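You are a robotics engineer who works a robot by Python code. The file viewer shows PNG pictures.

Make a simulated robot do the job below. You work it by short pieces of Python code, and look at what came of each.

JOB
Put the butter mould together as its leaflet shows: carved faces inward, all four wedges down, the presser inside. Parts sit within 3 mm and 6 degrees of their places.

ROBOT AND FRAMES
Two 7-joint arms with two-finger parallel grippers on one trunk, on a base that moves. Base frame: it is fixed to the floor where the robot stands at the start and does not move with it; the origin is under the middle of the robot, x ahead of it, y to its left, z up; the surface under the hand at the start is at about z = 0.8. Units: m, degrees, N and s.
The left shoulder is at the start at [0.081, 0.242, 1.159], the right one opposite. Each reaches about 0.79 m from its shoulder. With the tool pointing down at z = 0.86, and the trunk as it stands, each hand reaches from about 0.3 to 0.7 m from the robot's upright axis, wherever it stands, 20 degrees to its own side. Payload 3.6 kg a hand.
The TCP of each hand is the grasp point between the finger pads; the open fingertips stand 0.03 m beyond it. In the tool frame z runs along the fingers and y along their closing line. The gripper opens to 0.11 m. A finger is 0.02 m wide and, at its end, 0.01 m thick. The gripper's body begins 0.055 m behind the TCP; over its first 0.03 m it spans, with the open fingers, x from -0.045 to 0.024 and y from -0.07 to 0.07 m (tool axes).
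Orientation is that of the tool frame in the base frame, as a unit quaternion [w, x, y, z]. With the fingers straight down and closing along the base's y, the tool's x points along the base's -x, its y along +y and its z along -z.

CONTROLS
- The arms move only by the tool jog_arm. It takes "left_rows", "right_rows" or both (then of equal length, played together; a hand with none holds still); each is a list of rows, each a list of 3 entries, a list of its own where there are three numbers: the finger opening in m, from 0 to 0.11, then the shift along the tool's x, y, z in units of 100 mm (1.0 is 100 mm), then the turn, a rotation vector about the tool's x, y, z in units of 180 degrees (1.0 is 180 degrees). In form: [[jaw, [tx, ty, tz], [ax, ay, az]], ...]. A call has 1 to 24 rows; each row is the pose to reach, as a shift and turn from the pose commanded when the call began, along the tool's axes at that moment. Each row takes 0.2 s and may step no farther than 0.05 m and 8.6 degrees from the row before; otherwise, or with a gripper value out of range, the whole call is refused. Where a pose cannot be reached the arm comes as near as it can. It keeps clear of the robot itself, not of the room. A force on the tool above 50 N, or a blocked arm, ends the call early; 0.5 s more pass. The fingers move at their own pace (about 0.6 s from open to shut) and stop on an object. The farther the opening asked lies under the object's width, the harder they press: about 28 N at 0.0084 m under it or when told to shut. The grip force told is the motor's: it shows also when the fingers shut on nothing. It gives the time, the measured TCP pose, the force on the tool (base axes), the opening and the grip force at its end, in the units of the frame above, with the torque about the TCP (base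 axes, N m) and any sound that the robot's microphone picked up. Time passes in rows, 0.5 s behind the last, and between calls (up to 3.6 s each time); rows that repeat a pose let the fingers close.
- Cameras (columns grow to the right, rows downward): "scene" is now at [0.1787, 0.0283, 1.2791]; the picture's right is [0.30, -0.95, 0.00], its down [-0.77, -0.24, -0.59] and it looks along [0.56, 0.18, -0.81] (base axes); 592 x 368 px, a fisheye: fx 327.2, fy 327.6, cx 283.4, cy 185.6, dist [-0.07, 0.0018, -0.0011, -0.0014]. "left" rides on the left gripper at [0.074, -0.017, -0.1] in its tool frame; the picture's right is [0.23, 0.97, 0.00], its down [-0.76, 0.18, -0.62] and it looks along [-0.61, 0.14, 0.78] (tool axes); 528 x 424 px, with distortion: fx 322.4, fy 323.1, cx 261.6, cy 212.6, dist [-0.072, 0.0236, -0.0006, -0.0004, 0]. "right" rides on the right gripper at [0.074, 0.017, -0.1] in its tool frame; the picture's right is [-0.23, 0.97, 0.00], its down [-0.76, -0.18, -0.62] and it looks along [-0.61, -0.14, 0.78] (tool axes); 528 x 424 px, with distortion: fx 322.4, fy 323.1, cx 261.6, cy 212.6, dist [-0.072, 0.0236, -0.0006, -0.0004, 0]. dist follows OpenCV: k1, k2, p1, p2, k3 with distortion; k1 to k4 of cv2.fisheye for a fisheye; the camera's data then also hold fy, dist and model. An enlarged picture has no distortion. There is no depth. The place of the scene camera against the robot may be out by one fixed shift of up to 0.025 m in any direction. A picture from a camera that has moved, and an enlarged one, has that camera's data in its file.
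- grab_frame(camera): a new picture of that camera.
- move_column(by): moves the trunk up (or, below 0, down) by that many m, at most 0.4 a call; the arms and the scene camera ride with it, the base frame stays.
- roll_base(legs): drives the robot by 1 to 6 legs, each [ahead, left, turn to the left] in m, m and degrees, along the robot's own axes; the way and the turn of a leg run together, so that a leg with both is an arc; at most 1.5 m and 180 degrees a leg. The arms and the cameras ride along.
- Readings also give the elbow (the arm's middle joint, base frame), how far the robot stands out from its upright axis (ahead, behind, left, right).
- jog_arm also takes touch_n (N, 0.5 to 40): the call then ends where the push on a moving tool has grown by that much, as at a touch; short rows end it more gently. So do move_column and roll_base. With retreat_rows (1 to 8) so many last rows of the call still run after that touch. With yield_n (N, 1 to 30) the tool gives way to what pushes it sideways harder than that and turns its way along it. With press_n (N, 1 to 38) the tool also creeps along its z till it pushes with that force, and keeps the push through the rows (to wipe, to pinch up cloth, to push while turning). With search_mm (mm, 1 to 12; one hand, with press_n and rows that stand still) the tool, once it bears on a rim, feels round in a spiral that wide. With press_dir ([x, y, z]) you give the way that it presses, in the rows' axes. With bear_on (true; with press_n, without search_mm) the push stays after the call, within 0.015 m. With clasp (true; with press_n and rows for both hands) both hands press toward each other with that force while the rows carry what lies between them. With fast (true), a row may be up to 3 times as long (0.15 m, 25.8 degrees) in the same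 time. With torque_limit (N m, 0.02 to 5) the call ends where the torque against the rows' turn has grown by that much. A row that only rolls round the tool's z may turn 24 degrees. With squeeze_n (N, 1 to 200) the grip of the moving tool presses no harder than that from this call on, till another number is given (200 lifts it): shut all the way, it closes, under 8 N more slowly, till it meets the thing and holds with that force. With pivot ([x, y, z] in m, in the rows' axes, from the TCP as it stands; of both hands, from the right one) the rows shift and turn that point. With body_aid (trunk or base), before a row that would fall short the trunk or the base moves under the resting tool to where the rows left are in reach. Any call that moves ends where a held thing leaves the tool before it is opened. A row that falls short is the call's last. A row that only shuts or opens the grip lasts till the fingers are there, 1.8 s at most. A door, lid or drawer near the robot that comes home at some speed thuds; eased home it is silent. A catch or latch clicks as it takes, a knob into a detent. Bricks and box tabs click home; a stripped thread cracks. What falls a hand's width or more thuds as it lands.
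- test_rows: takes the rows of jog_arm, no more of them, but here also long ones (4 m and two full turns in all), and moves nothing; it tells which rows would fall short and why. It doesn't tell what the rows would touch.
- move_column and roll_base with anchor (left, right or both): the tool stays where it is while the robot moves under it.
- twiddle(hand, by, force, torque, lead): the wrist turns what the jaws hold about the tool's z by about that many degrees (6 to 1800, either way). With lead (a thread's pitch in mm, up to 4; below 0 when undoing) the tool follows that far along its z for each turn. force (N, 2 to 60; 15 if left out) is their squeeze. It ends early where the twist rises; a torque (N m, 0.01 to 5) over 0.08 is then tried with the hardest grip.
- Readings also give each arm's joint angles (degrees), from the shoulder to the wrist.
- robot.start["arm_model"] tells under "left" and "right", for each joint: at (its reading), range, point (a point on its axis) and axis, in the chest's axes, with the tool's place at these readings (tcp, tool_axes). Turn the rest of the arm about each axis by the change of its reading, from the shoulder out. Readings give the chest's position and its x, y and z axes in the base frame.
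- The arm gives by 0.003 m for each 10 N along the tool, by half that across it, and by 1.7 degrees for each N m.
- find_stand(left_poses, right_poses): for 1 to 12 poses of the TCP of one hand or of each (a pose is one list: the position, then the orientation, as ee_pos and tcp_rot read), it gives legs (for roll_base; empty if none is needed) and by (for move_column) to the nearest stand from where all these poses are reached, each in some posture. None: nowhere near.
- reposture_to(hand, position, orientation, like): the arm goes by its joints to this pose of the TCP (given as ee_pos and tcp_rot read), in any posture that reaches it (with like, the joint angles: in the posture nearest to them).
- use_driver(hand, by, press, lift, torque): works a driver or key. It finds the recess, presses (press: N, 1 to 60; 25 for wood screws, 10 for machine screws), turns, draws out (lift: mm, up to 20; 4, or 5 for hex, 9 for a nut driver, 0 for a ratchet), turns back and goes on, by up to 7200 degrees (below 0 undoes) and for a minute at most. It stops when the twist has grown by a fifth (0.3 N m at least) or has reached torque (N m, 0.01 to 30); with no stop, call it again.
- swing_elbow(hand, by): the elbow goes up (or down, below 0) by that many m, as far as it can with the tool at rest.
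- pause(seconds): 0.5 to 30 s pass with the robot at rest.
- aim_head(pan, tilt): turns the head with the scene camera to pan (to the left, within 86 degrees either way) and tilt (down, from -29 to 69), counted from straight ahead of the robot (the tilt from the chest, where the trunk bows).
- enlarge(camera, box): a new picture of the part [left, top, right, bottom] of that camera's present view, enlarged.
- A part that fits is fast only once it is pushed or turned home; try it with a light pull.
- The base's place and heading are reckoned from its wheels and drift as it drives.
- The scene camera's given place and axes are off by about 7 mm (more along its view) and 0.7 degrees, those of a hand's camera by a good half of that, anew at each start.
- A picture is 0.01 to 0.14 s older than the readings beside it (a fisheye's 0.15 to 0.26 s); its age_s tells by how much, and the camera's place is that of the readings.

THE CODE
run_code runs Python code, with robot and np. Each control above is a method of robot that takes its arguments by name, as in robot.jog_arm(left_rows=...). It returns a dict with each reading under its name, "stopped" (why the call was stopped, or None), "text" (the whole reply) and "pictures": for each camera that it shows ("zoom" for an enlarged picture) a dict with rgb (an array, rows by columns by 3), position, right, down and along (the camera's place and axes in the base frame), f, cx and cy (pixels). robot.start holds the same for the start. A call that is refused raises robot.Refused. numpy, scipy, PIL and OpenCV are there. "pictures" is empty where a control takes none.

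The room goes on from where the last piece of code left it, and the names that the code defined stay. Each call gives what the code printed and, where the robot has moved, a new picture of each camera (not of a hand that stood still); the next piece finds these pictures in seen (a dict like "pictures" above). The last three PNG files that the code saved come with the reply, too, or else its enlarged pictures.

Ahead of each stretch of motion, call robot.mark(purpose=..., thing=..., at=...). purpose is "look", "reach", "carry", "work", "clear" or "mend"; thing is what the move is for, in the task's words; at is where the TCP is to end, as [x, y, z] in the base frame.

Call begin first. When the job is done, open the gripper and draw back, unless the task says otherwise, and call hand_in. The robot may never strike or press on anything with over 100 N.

Request:
begin()

```text
The code runs in /workdir/runs/start0.
time_s: 0.0
left_ee_pos: [0.4529, 0.3809, 1.0966]
left_tcp_rot: [0.0, 0.0, 1.0, 0.0]
left_contact_force: [0.5, 0.3, 0.4]
left_ft_torque: [-0.01, 0.0, 0.04]
left_width: 0.1101
left_grip_force: 0.1
left_joint angles: [107.5, 68.3, -75.5, 103.7, 154.1, -142.5, 93.2]
left_elbow: [0.218, 0.5181, 1.1823]
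right_ee_pos: [0.4023, -0.0862, 1.1395]
right_tcp_rot: [-0.002, 0.0, 1.0, 0.0]
right_contact_force: [0.2, -0.8, -0.8]
right_ft_torque: [-0.01, 0.02, 0.01]
right_width: 0.11
right_grip_force: 0.1
right_joint angles: [132.3, 28.7, -95.2, 109.4, -95.5, 110.5, -136.2]
right_elbow: [0.3244, -0.3663, 1.3092]
trunk travel left (down, up): [-0.275, 0.488]
robot x, y, heading: [0.0001, 0.0021, -0.1]
stands out: [0.503, 0.27, 0.59, 0.426]
chest position: [0.0614, -0.0005, 1.1614]
chest axes: [[0.9852, 0.0, -0.1713], [0.0, 1.0, -0.0001], [0.1713, 0.0001, 0.9852]]
head pan, tilt: [17.6, 53.6]
at 0 s; pictures: scene, right, left
```

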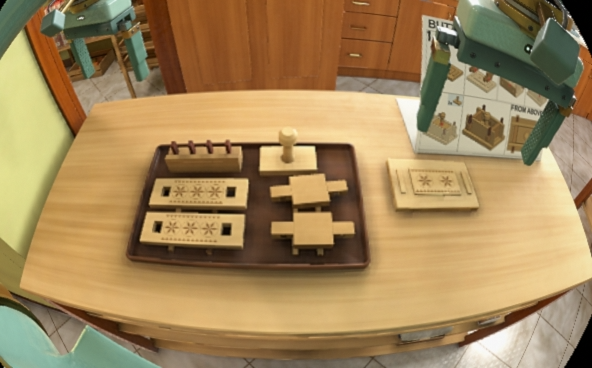

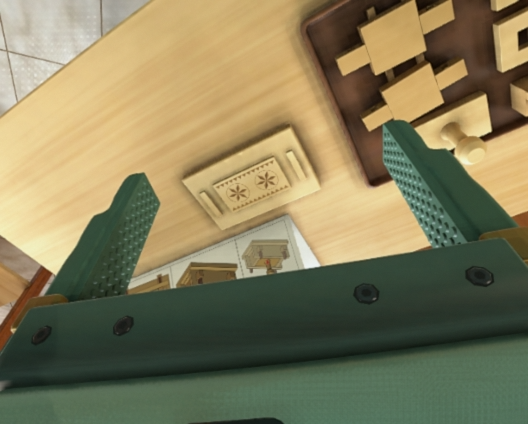

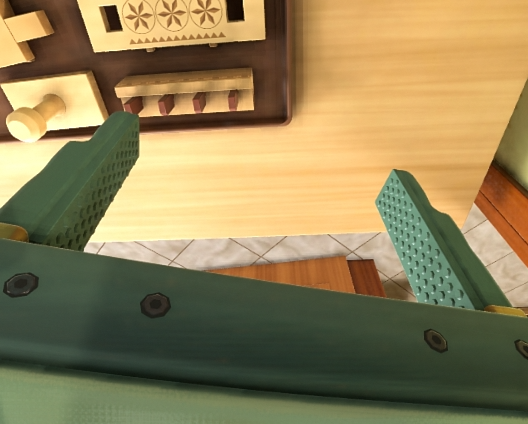

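```python
from PIL import Image
import os
print(robot.start.keys())
for k,v in robot.start['pictures'].items():
    print(k,{a:(b if a!='rgb' else b.shape) for a,b in v.items()})
print(robot.start['arm_model'])
r=robot.enlarge(camera='scene',box=[390,0,592,170])
r=robot.enlarge(camera='scene',box=[120,120,260,270])
r=robot.enlarge(camera='scene',box=[245,115,385,270])
```

```text
dict_keys(['stopped', 'text', 'time_s', 'left_ee_pos', 'left_tcp_rot', 'left_contact_force', 'left_ft_torque', 'left_width', 'left_grip_force', 'left_joint angles', 'left_elbow', 'right_ee_pos', 'right_tcp_rot', 'right_contact_force', 'right_ft_torque', 'right_width', 'right_grip_force', 'right_joint angles', 'right_elbow', 'trunk travel left (down, up)', 'robot x, y, heading', 'stands out', 'chest position', 'chest axes', 'head pan, tilt', 'pictures', 'arm_model'])
scene {'position': array([0.1787, 0.0283, 1.2791]), 'right': array([ 0.3026, -0.9531,  0.    ]), 'down': array([-0.7676, -0.2437, -0.5927]), 'along': array([ 0.5649,  0.1794, -0.8054]), 'f': 327.2, 'cx': 283.4, 'cy': 185.6, 'fy': 327.6, 'dist': array([-0.07  ,  0.0018, -0.0011, -0.0014]), 'model': 'fisheye', 'age_s': 0.186, 'rgb': (368, 592, 3)}
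right {'position': array([ 0.3291, -0.07  ,  1.2394]), 'right': array([ 2.264e-01,  9.740e-01, -7.000e-04]), 'down': array([ 0.7618, -0.1765,  0.6232]), 'along': array([ 0.6069, -0.1417, -0.782 ]), 'f': 322.4, 'cx': 261.6, 'cy': 212.6, 'fy': 323.1, 'dist': array([-0.072 ,  0.0236, -0.0006, -0.0004,  0.    ]), 'model': 'radial', 'age_s': 0.016, 'rgb': (424, 528, 3)}
left {'position': array([0.3785, 0.3642, 1.1975]), 'right': array([-2.259e-01,  9.742e-01, -6.000e-04]), 'down': array([0.7626, 0.1772, 0.6221]), 'along': array([ 0.6062,  0.1401, -0.7829]), 'f': 322.4, 'cx': 261.6, 'cy': 212.6, 'fy': 323.1, 'dist': array([-0.072 ,  0.0236, -0.0006, -0.0004,  0.    ]), 'model': 'radial', 'age_s': 0.028, 'rgb': (424, 528, 3)}
{'left': {'at': [107.49, 68.29, -75.55, 103.74, 154.13, -142.51, 93.18], 'range': [[-66.0, 170.0], [-23.0, 147.0], [-147.0, 147.0], [2.0, 144.0], [-164.0, 164.0], [-164.0, 164.0], [-172.0, 172.0]], 'point': [[0.0193, 0.1735, 0.0002], [0.0193, 0.2416, 0.0002], [0.0524, 0.3285, 0.0107], [0.1522, 0.521, 0.0498], [0.23, 0.4924, 0.0996], [0.3625, 0.381, 0.1912], [0.3719, 0.381, 0.1371]], 'axis': [[0.0, -1.0, -0.0001], [-0.3011, -0.0001, 0.9536], [-0.3528, -0.929, -0.1115], [0.5127, -0.0922, -0.8536], [-0.6765, 0.5688, -0.4678], [-0.9376, 0.0475, 0.3445], [-0.1714, 0.0001, 0.9852]], 'slides': [False, False, False, False, False, False, False], 'tcp': [0.3951, 0.381, 0.0041], 'tool_axes': [[-0.9852, -0.0007, -0.1714], [-0.0007, 1.0, -0.0002], [0.1714, -0.0001, -0.9852]]}, 'right': {'at': [132.33, 28.68, -95.22, 109.44, -95.5, 110.54, -136.19], 'range': [[-66.0, 170.0], [-23.0, 147.0], [-147.0, 147.0], [2.0, 144.0], [-164.0, 164.0], [-164.0, 164.0], [-172.0, 172.0]], 'point': [[0.0193, -0.1738, 0.0002], [0.0193, -0.2419, 0.0002], [0.08, -0.2868, 0.0555], [0.2337, -0.3661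, 0.192], [0.2717, -0.2802, 0.2147], [0.306, -0.0876, 0.2233], [0.3154, -0.0876, 0.1691]], 'axis': [[0.0, -1.0, -0.0001], [0.6737, 0.0001, -0.739], [0.6483, -0.48, 0.591], [-0.6387, 0.0797, 0.7653], [0.1751, 0.9836, 0.0436], [-0.5053, 0.6248, -0.5952], [0.1709, 0.0001, -0.9853]], 'slides': [False, False, False, False, False, False, False], 'tcp': [0.3384, -0.0876, 0.0361], 'tool_axes': [[-0.9853, -0.0002, -0.1709], [-0.0002, 1.0, 0.0001], [0.1709, 0.0001, -0.9853]]}}
at 0 s; pictures: 002_zoom.png, 003_zoom.png, 004_zoom.png
```

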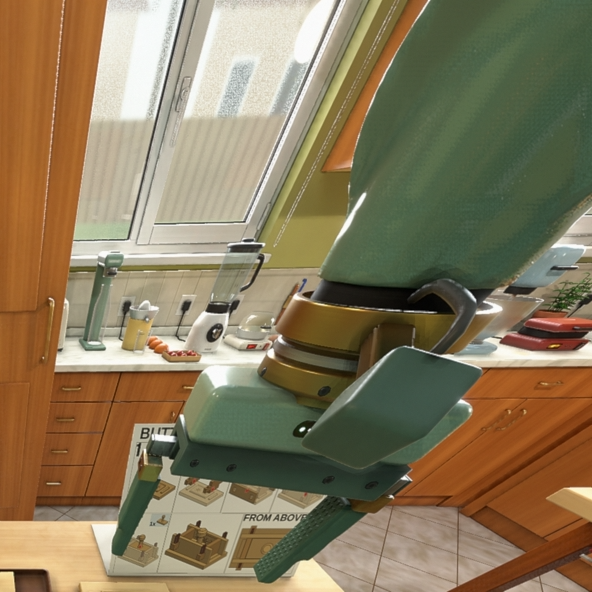

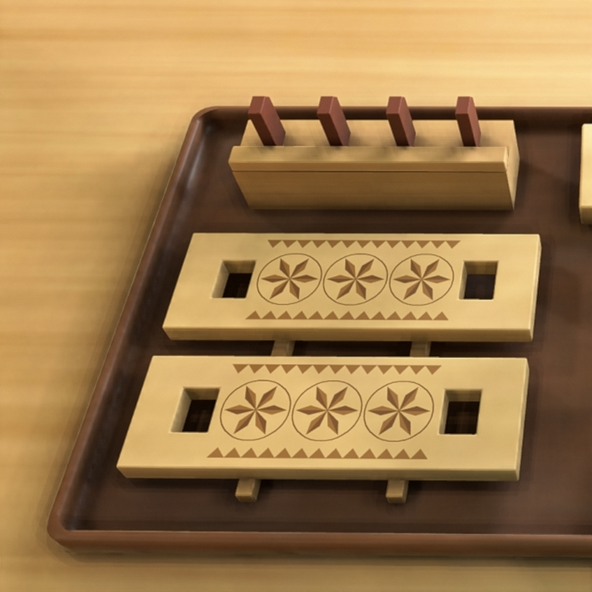

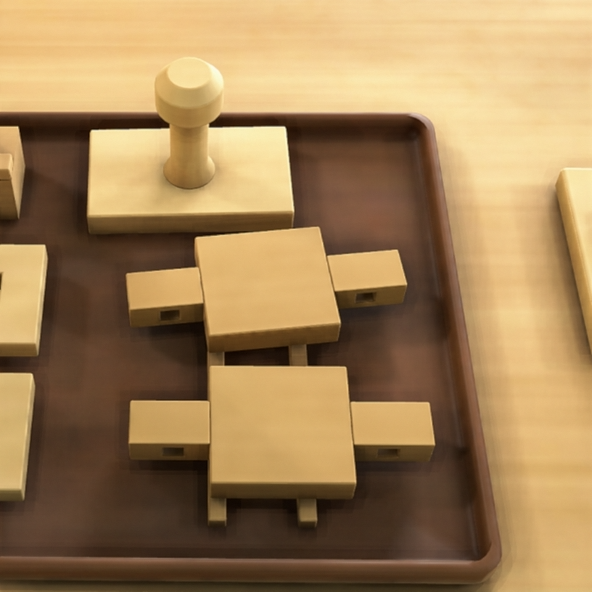

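```python
r=robot.enlarge(camera='scene',box=[410,60,540,165])
r=robot.enlarge(camera='scene',box=[380,130,490,230])
r=robot.enlarge(camera='right',box=[120,190,330,310])
```

```text
at 0 s; pictures: 005_zoom.png, 006_zoom.png, 007_zoom.png
```

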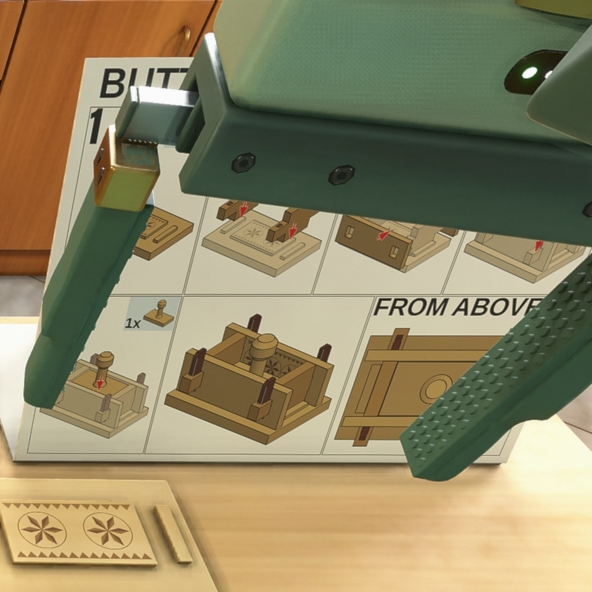

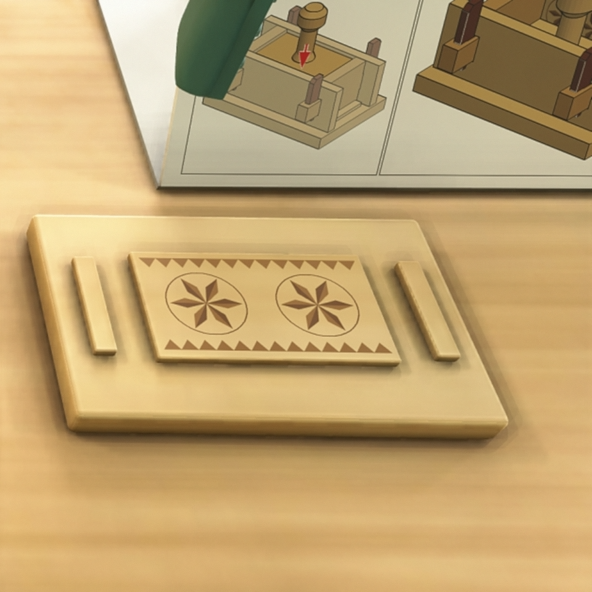

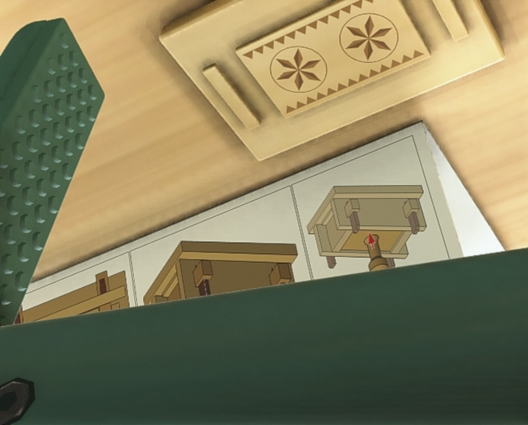

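```python
import cv2, json
from scipy.spatial.transform import Rotation as Rot
np.set_printoptions(precision=4,suppress=True,linewidth=160)
def Rcam(p): return np.array([p['right'],p['down'],p['along']]).T
def ray(p,u,v):
    fx=p['f'];fy=p.get('fy',fx)
    K=np.array([[fx,0,p['cx']],[0,fy,p['cy']],[0,0,1.]])
    pt=np.array([[[u,v]]],float)
    if p.get('model')=='fisheye':
        n=cv2.fisheye.undistortPoints(pt,K,np.array(p['dist'],float))[0,0]
    elif p.get('dist') is not None and np.any(p.get('dist')):
        n=cv2.undistortPointsIter(pt,K,np.array(p['dist'],float),None,None,(3,50,1e-9))[0,0]
    else:
        n=np.array([(u-p['cx'])/fx,(v-p['cy'])/fy])
    d=Rcam(p)@np.array([n[0],n[1],1.]);return d/np.linalg.norm(d)
def onz(p,u,v,z):
    d=ray(p,u,v);o=np.array(p['position']);return o+d*(z-o[2])/d[2]
def proj(p,X):
    X=np.atleast_2d(np.array(X,float))
    c=(X-np.array(p['position']))@Rcam(p)
    fx=p['f'];fy=p.get('fy',fx)
    K=np.array([[fx,0,p['cx']],[0,fy,p['cy']],[0,0,1.]])
    if p.get('model')=='fisheye':
        return cv2.fisheye.projectPoints(c[None],np.zeros(3),np.zeros(3),K,np.array(p['dist'],float))[0][0]
    d=p.get('dist'); d=np.zeros(5) if d is None else np.array(d,float)
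    return cv2.projectPoints(c,np.zeros(3),np.zeros(3),K,d)[0][:,0]
def tri(obs):
    A=np.zeros((3,3));b=np.zeros(3)
    for p,u,v in obs:
        d=ray(p,u,v);M=np.eye(3)-np.outer(d,d);A+=M;b+=M@np.array(p['position'])
    X=np.linalg.solve(A,b)
    return X,[float(np.linalg.norm(np.cross(X-np.array(p['position']),ray(p,u,v)))) for p,u,v in obs]
Z={}
def zoom(name,cam,box):
    r=robot.enlarge(camera=cam,box=box);Z[name]=r['pictures']['zoom'];return Z[name]
S0=robot.start['pictures']
z=zoom('a','right',[320,0,528,190])
print({k:v for k,v in z.items() if k!='rgb'},z['rgb'].shape)
z=zoom('b','left',[70,0,280,130])
z=zoom('c','left',[0,0,140,150])
print(os.listdir('.'))
```

```text
{'position': array([ 0.3291, -0.07  ,  1.2394]), 'right': array([ 0.2264,  0.974 , -0.0007]), 'down': array([ 0.7618, -0.1765,  0.6232]), 'along': array([ 0.6069, -0.1417, -0.782 ]), 'f': 681.2, 'cx': -71.1, 'cy': 472.7, 'age_s': 0.016} (425, 528, 3)
['now.json', '.link', '.new', '.mark', '.shown', 'printed.txt', 'pics']
at 0 s; pictures: 008_zoom.png, 009_zoom.png, 010_zoom.png
```

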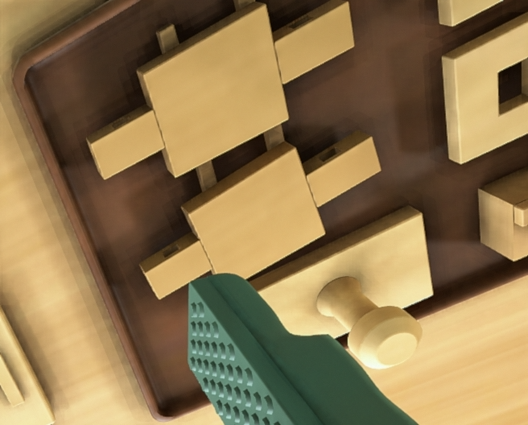

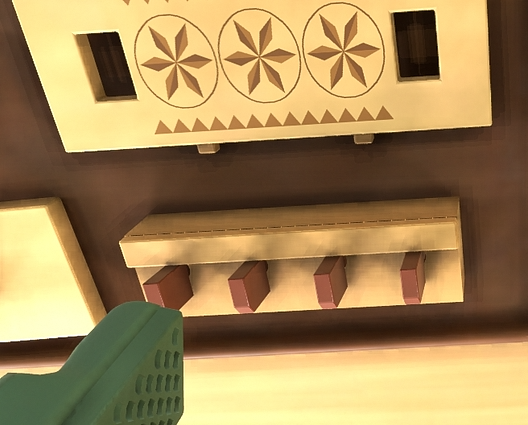

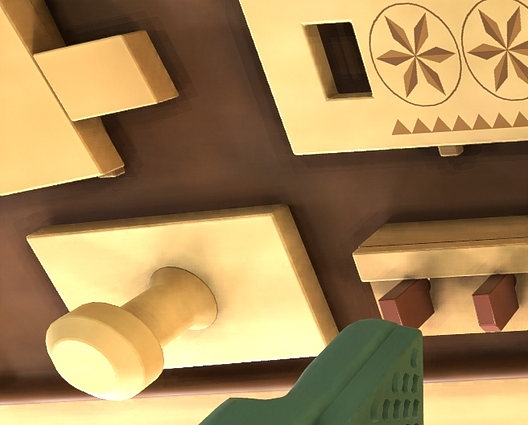

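```python
zoom('l1','scene',[455,95,515,155])
zoom('l2','scene',[490,95,560,160])
zoom('l3','scene',[430,55,500,110])
```

```text
at 0 s; pictures: 011_zoom.png, 012_zoom.png, 013_zoom.png
```

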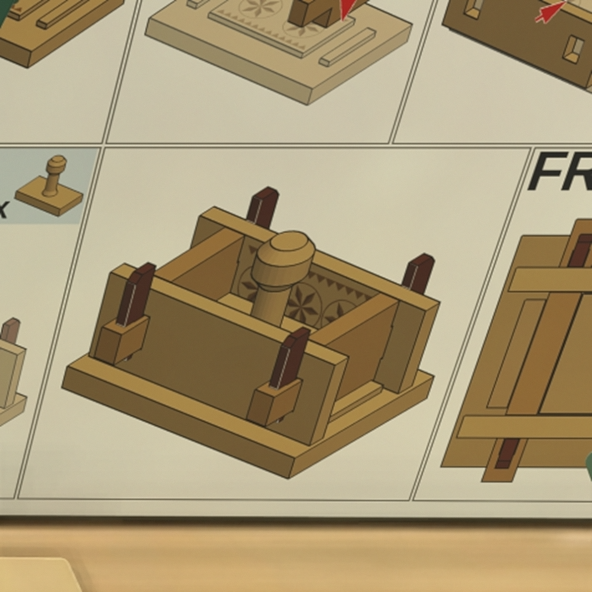

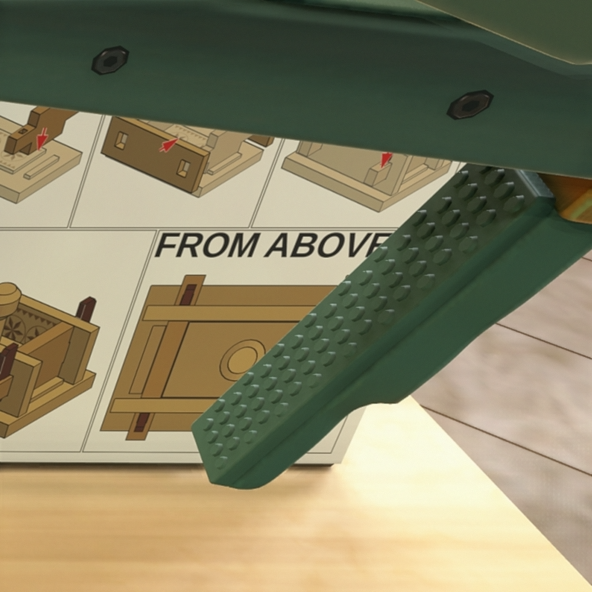

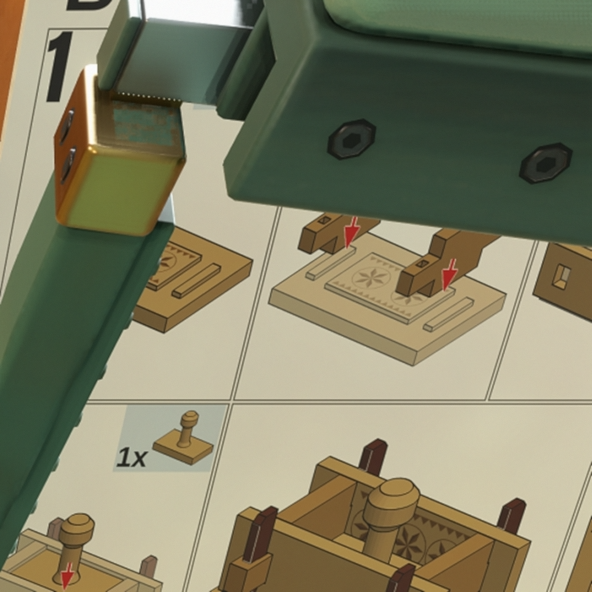

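```python
zoom('sb','scene',[383,135,485,237])
zoom('rb','right',[175,115,330,239])
zoom('se','scene',[262,165,362,265])
```

```text
at 0 s; pictures: 014_zoom.png, 015_zoom.png, 016_zoom.png
```

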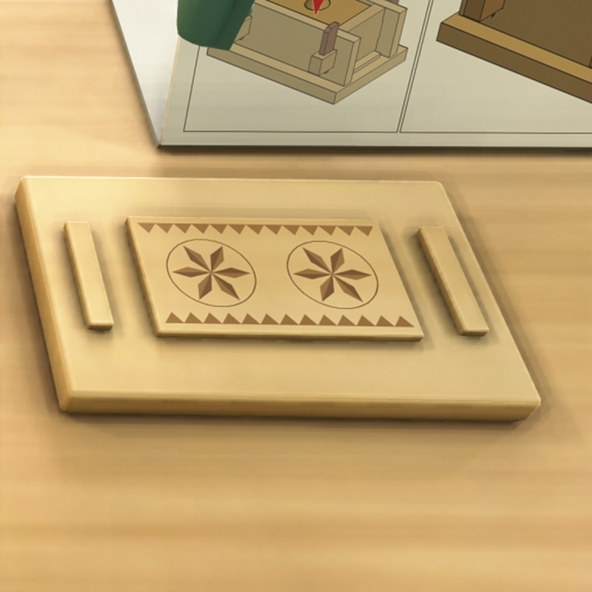

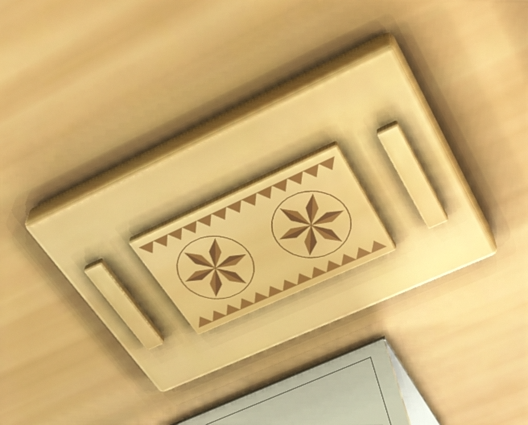

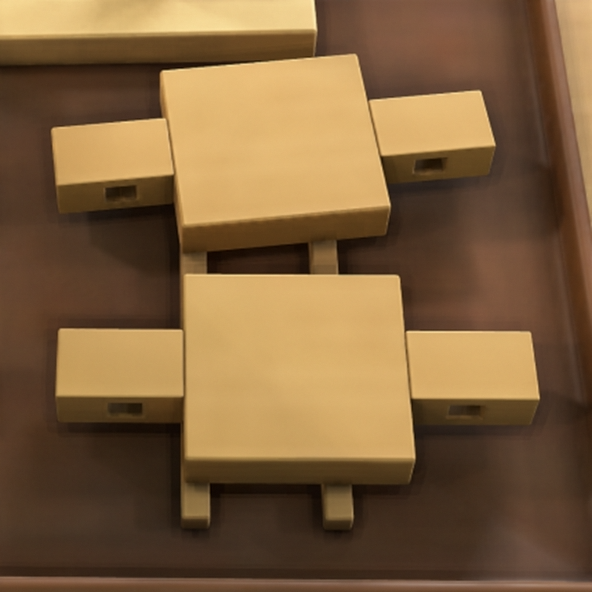

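```python
zoom('sw','scene',[160,120,250,190])
zoom('lw','left',[110,55,260,130])
zoom('ss','scene',[135,160,255,270])
```

```text
at 0 s; pictures: 017_zoom.png, 018_zoom.png, 019_zoom.png
```

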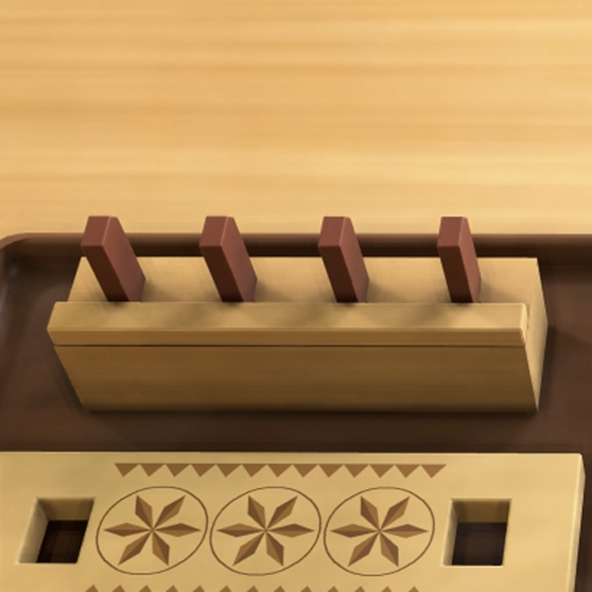

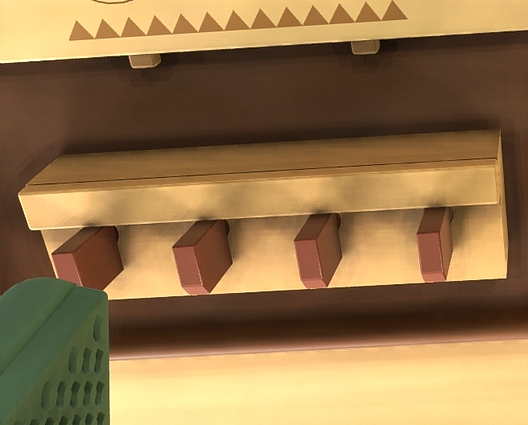

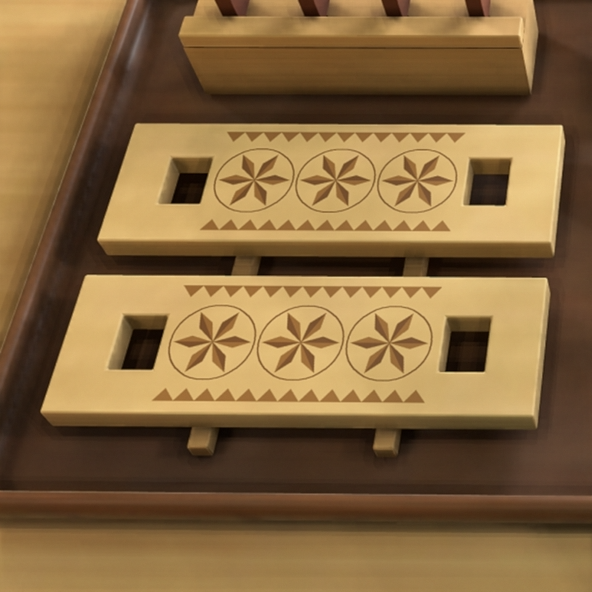

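```python
def T(name,*obs):
    X,e=tri([(Z[n],u,v) for n,u,v in obs]);print(name,X,np.round(e,4));return X
# base top corners
T('base far-left',('sb',22,177),('rb',497,250))
T('base far-right',('sb',441,182),('rb',163,391))
T('base near-right',('sb',541,403),('rb',25,223))
T('base near-left',('sb',68,395),('rb',394,42))
T('rosL',('sb',211,272),('rb',311,224))
T('rosR',('sb',333,274),('rb',215,267))
T('pl FL',('sb',127,217),('rb',396,245))
T('pl NL',('sb',160,334),('rb',336,145))
T('pl NR',('sb',422,336),('rb',131,240))
# ends
T('e1 FR',('se',400,276),('a',177,177))
T('e1 NR',('se',415,459),('a',141,72))
T('e1 FL',('se',184,274),('a',288,119))
T('e1 NL',('se',185,459),('a',265,4))
T('e2 NR',('se',390,207),('a',186,212))
T('e2 NL',('se',181,226),('a',294,146))
T('e2 FL',('se',162,71),('a',325,233))
# sides
T('ros2 L',('ss',254,180),('b',343,50))
T('ros2 M',('ss',335,180),('b',260,56))
T('ros2 R',('ss',417,181),('b',176,61))
T('s2 FL',('ss',135,124),('b',492,125))
T('s2 FR',('ss',563,125),('b',66,152))
T('knob',('a',391,343),('c',88,363))
for n in ['sb','se','ss']: print(Z[n]['position'],Z[n]['f'],Z[n]['along'])
```

```text
base far-left [ 0.6334 -0.0435  0.81  ] [0.0012 0.0012]
base far-right [ 0.6833 -0.2231  0.812 ] [0.0009 0.0009]
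base near-right [ 0.5638 -0.2495  0.8214] [0.0016 0.0016]
base near-left [ 0.5174 -0.0732  0.8157] [0.0008 0.0008]
rosL [ 0.5954 -0.1247  0.8176] [0. 0.]
rosR [ 0.6084 -0.1735  0.8186] [0.0006 0.0006]
pl FL [ 0.6154 -0.0888  0.8178] [0.0002 0.0002]
pl NL [ 0.5583 -0.106   0.816 ] [0.0008 0.0008]
pl NR [ 0.5827 -0.2058  0.8224] [0.0009 0.0009]
e1 FR [0.4651 0.0392 0.8336] [0.003 0.003]
e1 NR [0.4088 0.0221 0.8354] [0.0015 0.0015]
e1 FL [0.4484 0.0977 0.8325] [0.0033 0.0033]
e1 NL [0.3919 0.0808 0.8355] [0.0031 0.0031]
e2 NR [0.4885 0.0463 0.8299] [0.0018 0.0018]
e2 NL [0.4638 0.1029 0.8316] [0.0029 0.0029]
e2 FL [0.5177 0.1252 0.8311] [0.0037 0.0037]
ros2 L [0.4343 0.3127 0.8069] [0.0049 0.0049]
ros2 M [0.4437 0.2792 0.809 ] [0.0043 0.0043]
ros2 R [0.4527 0.2453 0.8112] [0.0037 0.0037]
s2 FL [0.4491 0.3812 0.7995] [0.0053 0.0053]
s2 FR [0.4984 0.1977 0.8123] [0.0022 0.0022]
knob [0.5689 0.1462 0.8863] [0.0011 0.0011]
[0.1787 0.0283 1.2791] 1381.7 [ 0.5649  0.1794 -0.8054]
[0.1787 0.0283 1.2791] 1853.2 [ 0.5649  0.1794 -0.8054]
[0.1787 0.0283 1.2791] 1393.4 [ 0.5649  0.1794 -0.8054]
at 0 s; pictures: none, as the robot has not moved
```

```python
import time
zoom('sw2','scene',[165,130,215,175])
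zoom('lw2','left',[150,80,230,125])
zoom('l4','scene',[458,100,510,140])
for n,(u,v) in {'near edge':(290,336),'near edge L':(100,315),'far edge':(290,90),'leaf BL':(416,152),'leaf BR':(520,157),'trayNL':(128,262),'trayNR':(369,266),'trayFR':(354,145),'trayFL':(157,146)}.items():
    X=onz(S0['scene'],u,v,0.8); th=np.radians(17.6)
    print(n,X,X[0]*np.cos(th)+X[1]*np.sin(th),-X[0]*np.sin(th)+X[1]*np.cos(th))
print([m for m in dir(robot) if not m.startswith('_')])
```

```text
near edge [0.2591 0.0438 0.8   ] 0.26025349452536994 -0.03661431442090242
near edge L [0.1662 0.3461 0.8   ] 0.2631126981474466 0.279616082456763
far edge [0.7933 0.2067 0.8   ] 0.8187016103787561 -0.042856532634889394
leaf BL [ 0.685  -0.1077  0.8   ] 0.6204085225207379 -0.3097538937086026
leaf BR [ 0.7869 -0.4196  0.8   ] 0.623203563148195 -0.6379193419189136
trayNL [0.2779 0.341  0.8   ] 0.36801537977614013 0.24101422438827114
trayNR [ 0.4033 -0.0451  0.8   ] 0.3707864673230242 -0.16497375626625427
trayFR [0.6574 0.0279 0.8   ] 0.6350864352506527 -0.17217124401893266
trayFL [0.5332 0.4267 0.8   ] 0.6372425440199891 0.24553032194599392
['Refused', 'start']
at 0 s; pictures: 020_zoom.png, 021_zoom.png, 022_zoom.png
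```

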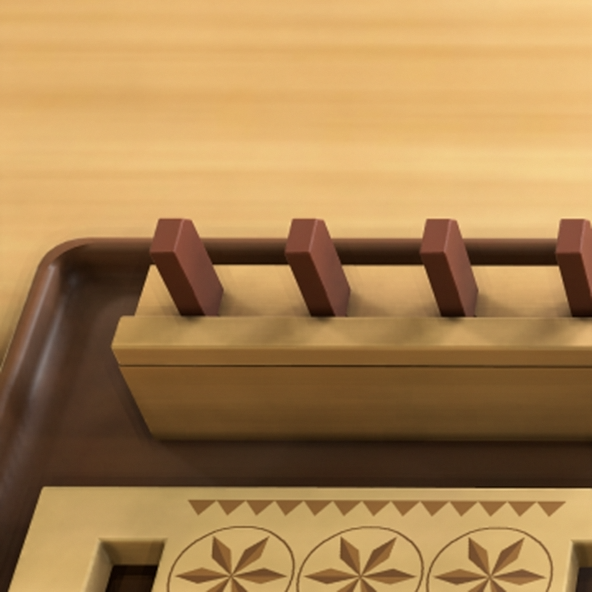

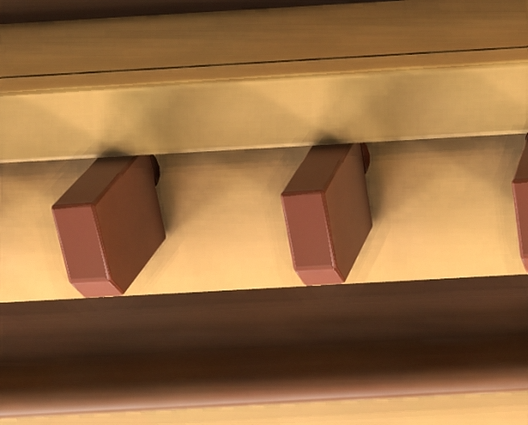

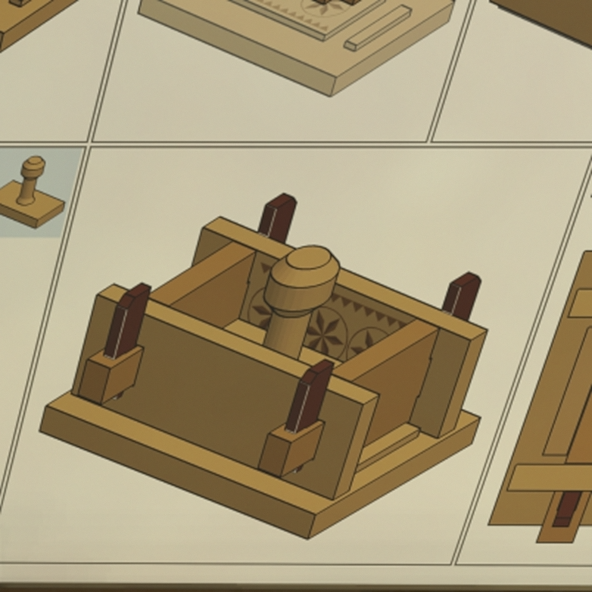

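```python
p=zoom('lf','scene',[410,60,540,165])
th=np.radians(17.6)
def uv(X): X=np.array(X); return np.array([X[0]*np.cos(th)+X[1]*np.sin(th),-X[0]*np.sin(th)+X[1]*np.cos(th),X[2]])
a=onz(p,15,460,0.801);b=onz(p,500,463,0.801);print(uv(a),uv(b))
h=(b-a)/np.linalg.norm(b-a)
for l in [((15,459),(85,58)),((145,452),(167,296)),((322,452),(374,296))]:
    n=np.cross(ray(p,*l[0]),ray(p,*l[1]));d=np.cross(n,h);d/=np.linalg.norm(d);d*=np.sign(d[2]);print(uv(d),np.degrees(np.arccos(d[2])))
for q in [(22,177),(441,182),(541,403),(68,395)]: print(uv(onz(Z['sb'],*q,0.814)))
T('leaf corner',('sb',160,147),('rb',385,339))
T('leaf frame',('sb',184,131),('rb',371,358))
```

```text
[ 0.6176 -0.3063  0.801 ] [ 0.6142 -0.7215  0.801 ]
[ 0.52   -0.0042  0.8541] 31.335423249513926
[ 0.6523 -0.0053  0.758 ] 40.71504494084826
[ 0.5209 -0.0042  0.8536] 31.391576577628065
[ 0.5858 -0.2316  0.814 ]
[ 0.5829 -0.4172  0.814 ]
[ 0.4677 -0.4133  0.814 ]
[ 0.4713 -0.2273  0.814 ]
leaf corner [ 0.6887 -0.1063  0.793 ] [0.0012 0.0012]
leaf frame [ 0.6942 -0.1148  0.8005] [0.0006 0.0006]
at 0 s; pictures: 023_zoom.png
```

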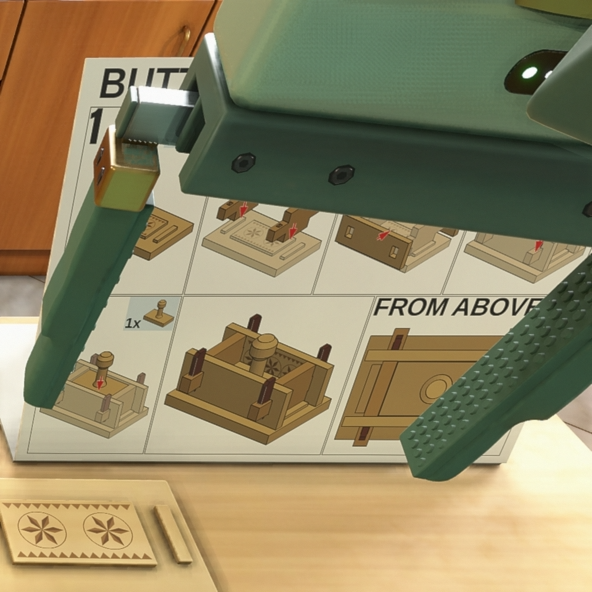

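```python
zoom('h1','scene',[268,212,298,242])
zoom('h2','scene',[328,212,358,242])
zoom('h3','right',[425,0,490,85])
```

```text
at 0 s; pictures: 024_zoom.png, 025_zoom.png, 026_zoom.png
```

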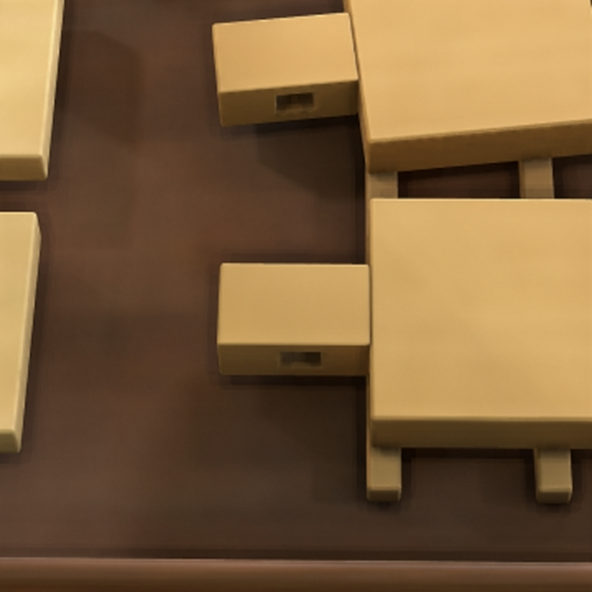

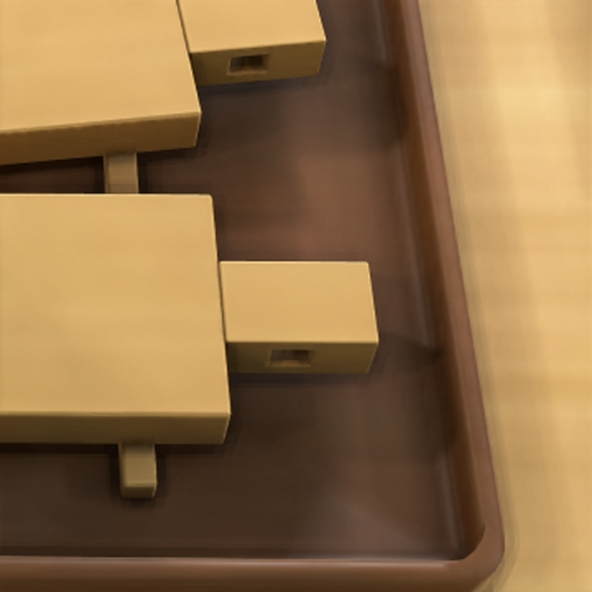

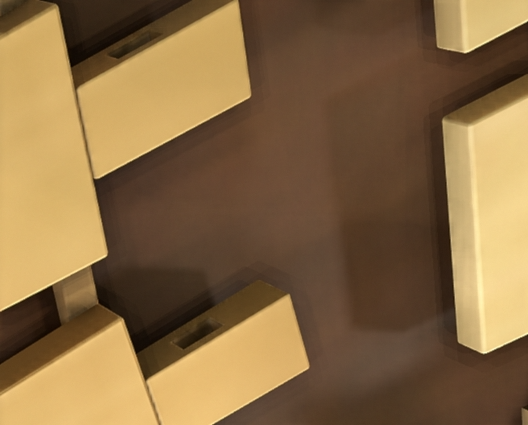

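```python
def crop(name,box,s=6,gain=1.0):
    im=Z[name]['rgb'][box[1]:box[3],box[0]:box[2]]
    im=cv2.resize(im,None,fx=s,fy=s,interpolation=cv2.INTER_CUBIC)
    return np.clip(im.astype(float)*gain,0,255).astype(np.uint8)
def save(fn,im): Image.fromarray(im).save(fn)
a=np.vstack([np.hstack([crop('h1',(260,75,330,125),7,1.8),crop('h2',(215,40,285,90),7,1.8)]),np.hstack([crop('h1',(265,335,335,385),7,1.8),crop('h2',(255,333,325,383),7,1.8)])])
save('a.png',a)
save('b.png',np.hstack([crop('h3',(100,15,170,75),7,1.6),crop('h3',(160,305,230,365),7,1.6)]))
```

```text
at 0 s; pictures: a.png, b.png
```

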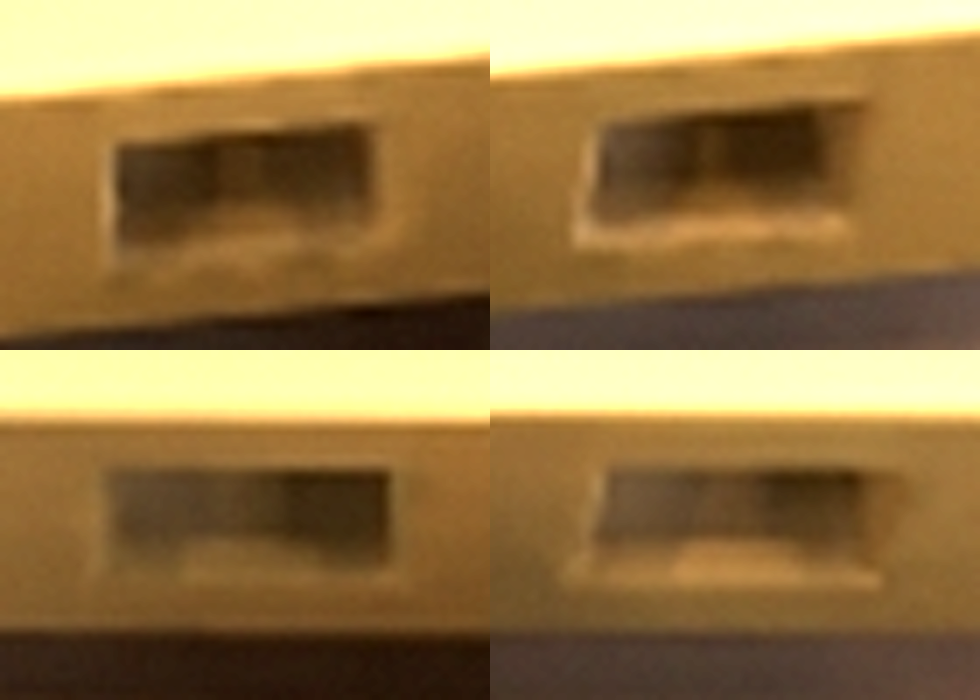

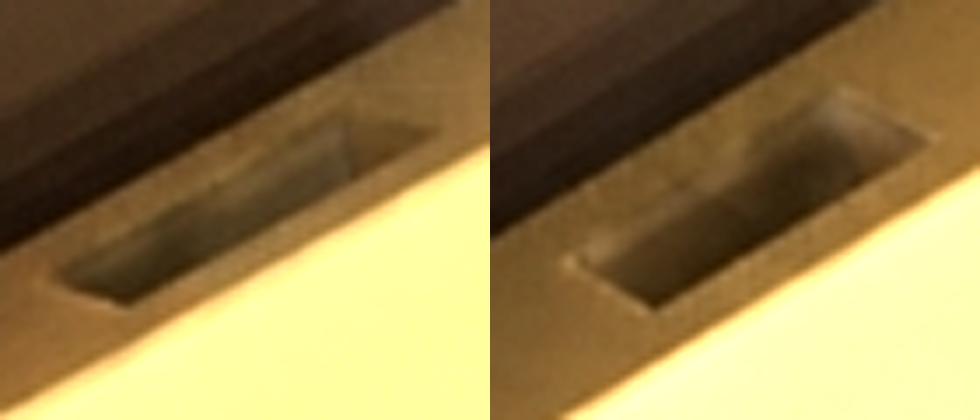

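```python
from scipy.optimize import least_squares
AM=robot.start['arm_model']
def rotv(v): return Rot.from_rotvec(v).as_matrix()
def q2R(q): return Rot.from_quat([q[1],q[2],q[3],q[0]]).as_matrix()
def R2q(R):
    q=Rot.from_matrix(R).as_quat();return [float(q[3]),float(q[0]),float(q[1]),float(q[2])]
def Rz(a): return rotv([0,0,np.radians(a)])
def Rx(a): return rotv([np.radians(a),0,0])
def Ry(a): return rotv([0,np.radians(a),0])
def _rod(k,a):
    K=np.array([[0,-k[2],k[1]],[k[2],0,-k[0]],[-k[1],k[0],0]]);return np.eye(3)+np.sin(a)*K+(1-np.cos(a))*K@K
def fk(h,q,full=False):
    m=AM[h];R=np.eye(3);t=np.zeros(3);pts=[]
    for i in range(7):
        k=np.array(m['axis'][i]);k=k/np.linalg.norm(k);p=np.array(m['point'][i])
        pts.append(R@p+t)
        Ri=_rod(k,np.radians(q[i]-m['at'][i]))
        t=R@(p-Ri@p)+t;R=R@Ri
    P=R@np.array(m['tcp'])+t;RR=R@np.array(m['tool_axes']).T
    return (P,RR,pts) if full else (P,RR)
def chest_of(r): return np.array(r['chest position']),np.array(r['chest axes']).T
def chest_at(x,y,hd,dz=0):
    c,Rc=chest_of(robot.start);return Rz(hd)@c+np.array([x,y,dz]),Rz(hd)@Rc
def ik(h,P,R,chest,q0,w=0.002):
    c,Rc=chest;Pl=Rc.T@(np.array(P)-c);Rl=Rc.T@R
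    rg=np.array(AM[h]['range']);q0=np.clip(q0,rg[:,0]+2.1,rg[:,1]-2.1)
    def f(q):
        p,r=fk(h,q);return np.r_[(p-Pl)*100,Rot.from_matrix(r@Rl.T).as_rotvec()*20,w*(q-q0)]
    s=least_squares(f,q0,bounds=(rg[:,0]+2,rg[:,1]-2),x_scale=30)
    e=f(s.x);return s.x,np.linalg.norm(e[:3])*10,np.degrees(np.linalg.norm(e[3:6])/20)
TH=17.6
RD=np.array([[-1,0,0],[0,1,0],[0,0,-1.]])
def W(u,v,z): return Rz(TH)@np.array([u,v,z])
def down(yaw): return Rz(TH+yaw)@RD
def pose(P,R): return [float(a) for a in P]+R2q(R)
for h in ['left','right']:
    c,Rc=chest_of(robot.start);p,r=fk(h,robot.start[h+'_joint angles']);print(c+Rc@p,robot.start[h+'_ee_pos'])
rp=[pose(W(0.604,-0.322,0.885),down(90)),pose(W(0.45,-0.322,0.885),down(90)),pose(W(0.58,0.18,0.89),down(0)),pose(W(0.58,0.18,0.96),down(0)),pose(W(0.58,-0.38,0.93),down(0)),pose(W(0.475,-0.38,0.93),down(180))]
lp=[pose(W(0.505,0.17,0.85),down(90)),pose(W(0.43,0.17,0.85),down(90))]
print(robot.find_stand(right_poses=rp))
print(robot.find_stand(right_poses=rp,left_poses=lp))
print(robot.find_stand(right_poses=rp[:2]))
print(robot.find_stand(left_poses=lp))
```

```text
[0.4515 0.3807 1.0981] [0.4529, 0.3809, 1.0966]
[ 0.4012 -0.088   1.1391] [0.4023, -0.0862, 1.1395]
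{'stopped': None, 'text': 'legs: [[0.0, 0.0, 60.0]]\nby: 0.0', 'legs': [[0.0, 0.0, 60.0]], 'by': 0.0, 'pictures': {}}
{'stopped': None, 'text': 'legs: [[0.0, 0.15, 0.0], [0.0, 0.0, 15.0]]\nby: -0.1', 'legs': [[0.0, 0.15, 0.0], [0.0, 0.0, 15.0]], 'by': -0.1, 'pictures': {}}
{'stopped': None, 'text': 'legs: [[0.0, 0.0, 30.0]]\nby: -0.1', 'legs': [[0.0, 0.0, 30.0]], 'by': -0.1, 'pictures': {}}
{'stopped': None, 'text': 'legs: []\nby: 0.0', 'legs': [], 'by': 0.0, 'pictures': {}}
at 0 s; pictures: scene
```

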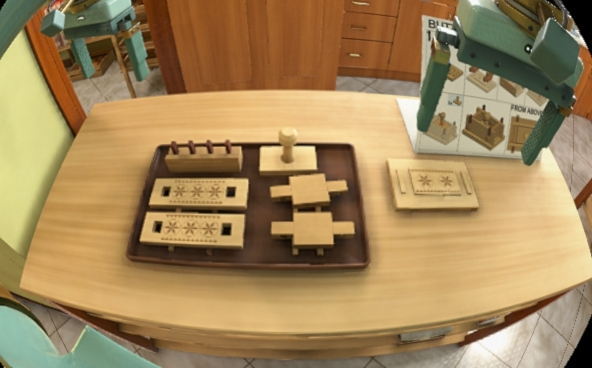

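```python
def zoom_at(name,cam,X,rad,P=None):
    P=P or cur[cam]
    c=proj(P,X)[0];d=np.linalg.norm(np.array(X)-P['position']);r=rad/d*P['f']
    H_,W_=P['rgb'].shape[:2]
    b=[max(0,c[0]-r),max(0,c[1]-r),min(W_,c[0]+r),min(H_,c[1]+r)]
    return zoom(name,cam,[int(round(a)) for a in b])
def rectify(p,O,ex,ey,xr,yr,res):
    xs=np.arange(xr[0],xr[1],res);ys=np.arange(yr[0],yr[1],res)
    G=np.array(O)[None,None]+xs[None,:,None]*np.array(ex)+ys[:,None,None]*np.array(ey)
    m=proj(p,G.reshape(-1,3)).reshape(len(ys),len(xs),2).astype(np.float32)
    return cv2.remap(p['rgb'],m[...,0],m[...,1],cv2.INTER_CUBIC)
cur=dict(S0)
O=onz(Z['lf'],15,460,0.801);ex=h if False else (b-onz(Z['lf'],15,460,0.801));ex=ex/np.linalg.norm(ex)
up=W(0.52,-0.004,0.854);up-=ex*(up@ex);up/=np.linalg.norm(up)
save('a.png',rectify(Z['l3'],O,ex,-up,(0.095,0.205),(-0.26,-0.16),0.00012))
save('b.png',rectify(Z['l2'],O,ex,-up,(0.26,0.40),(-0.15,-0.0),0.00016))
save('c.png',rectify(Z['l4'],O,ex,-up,(0.11,0.26),(-0.15,-0.0),0.00016))
```

```text
at 0 s; pictures: a.png, b.png, c.png
```

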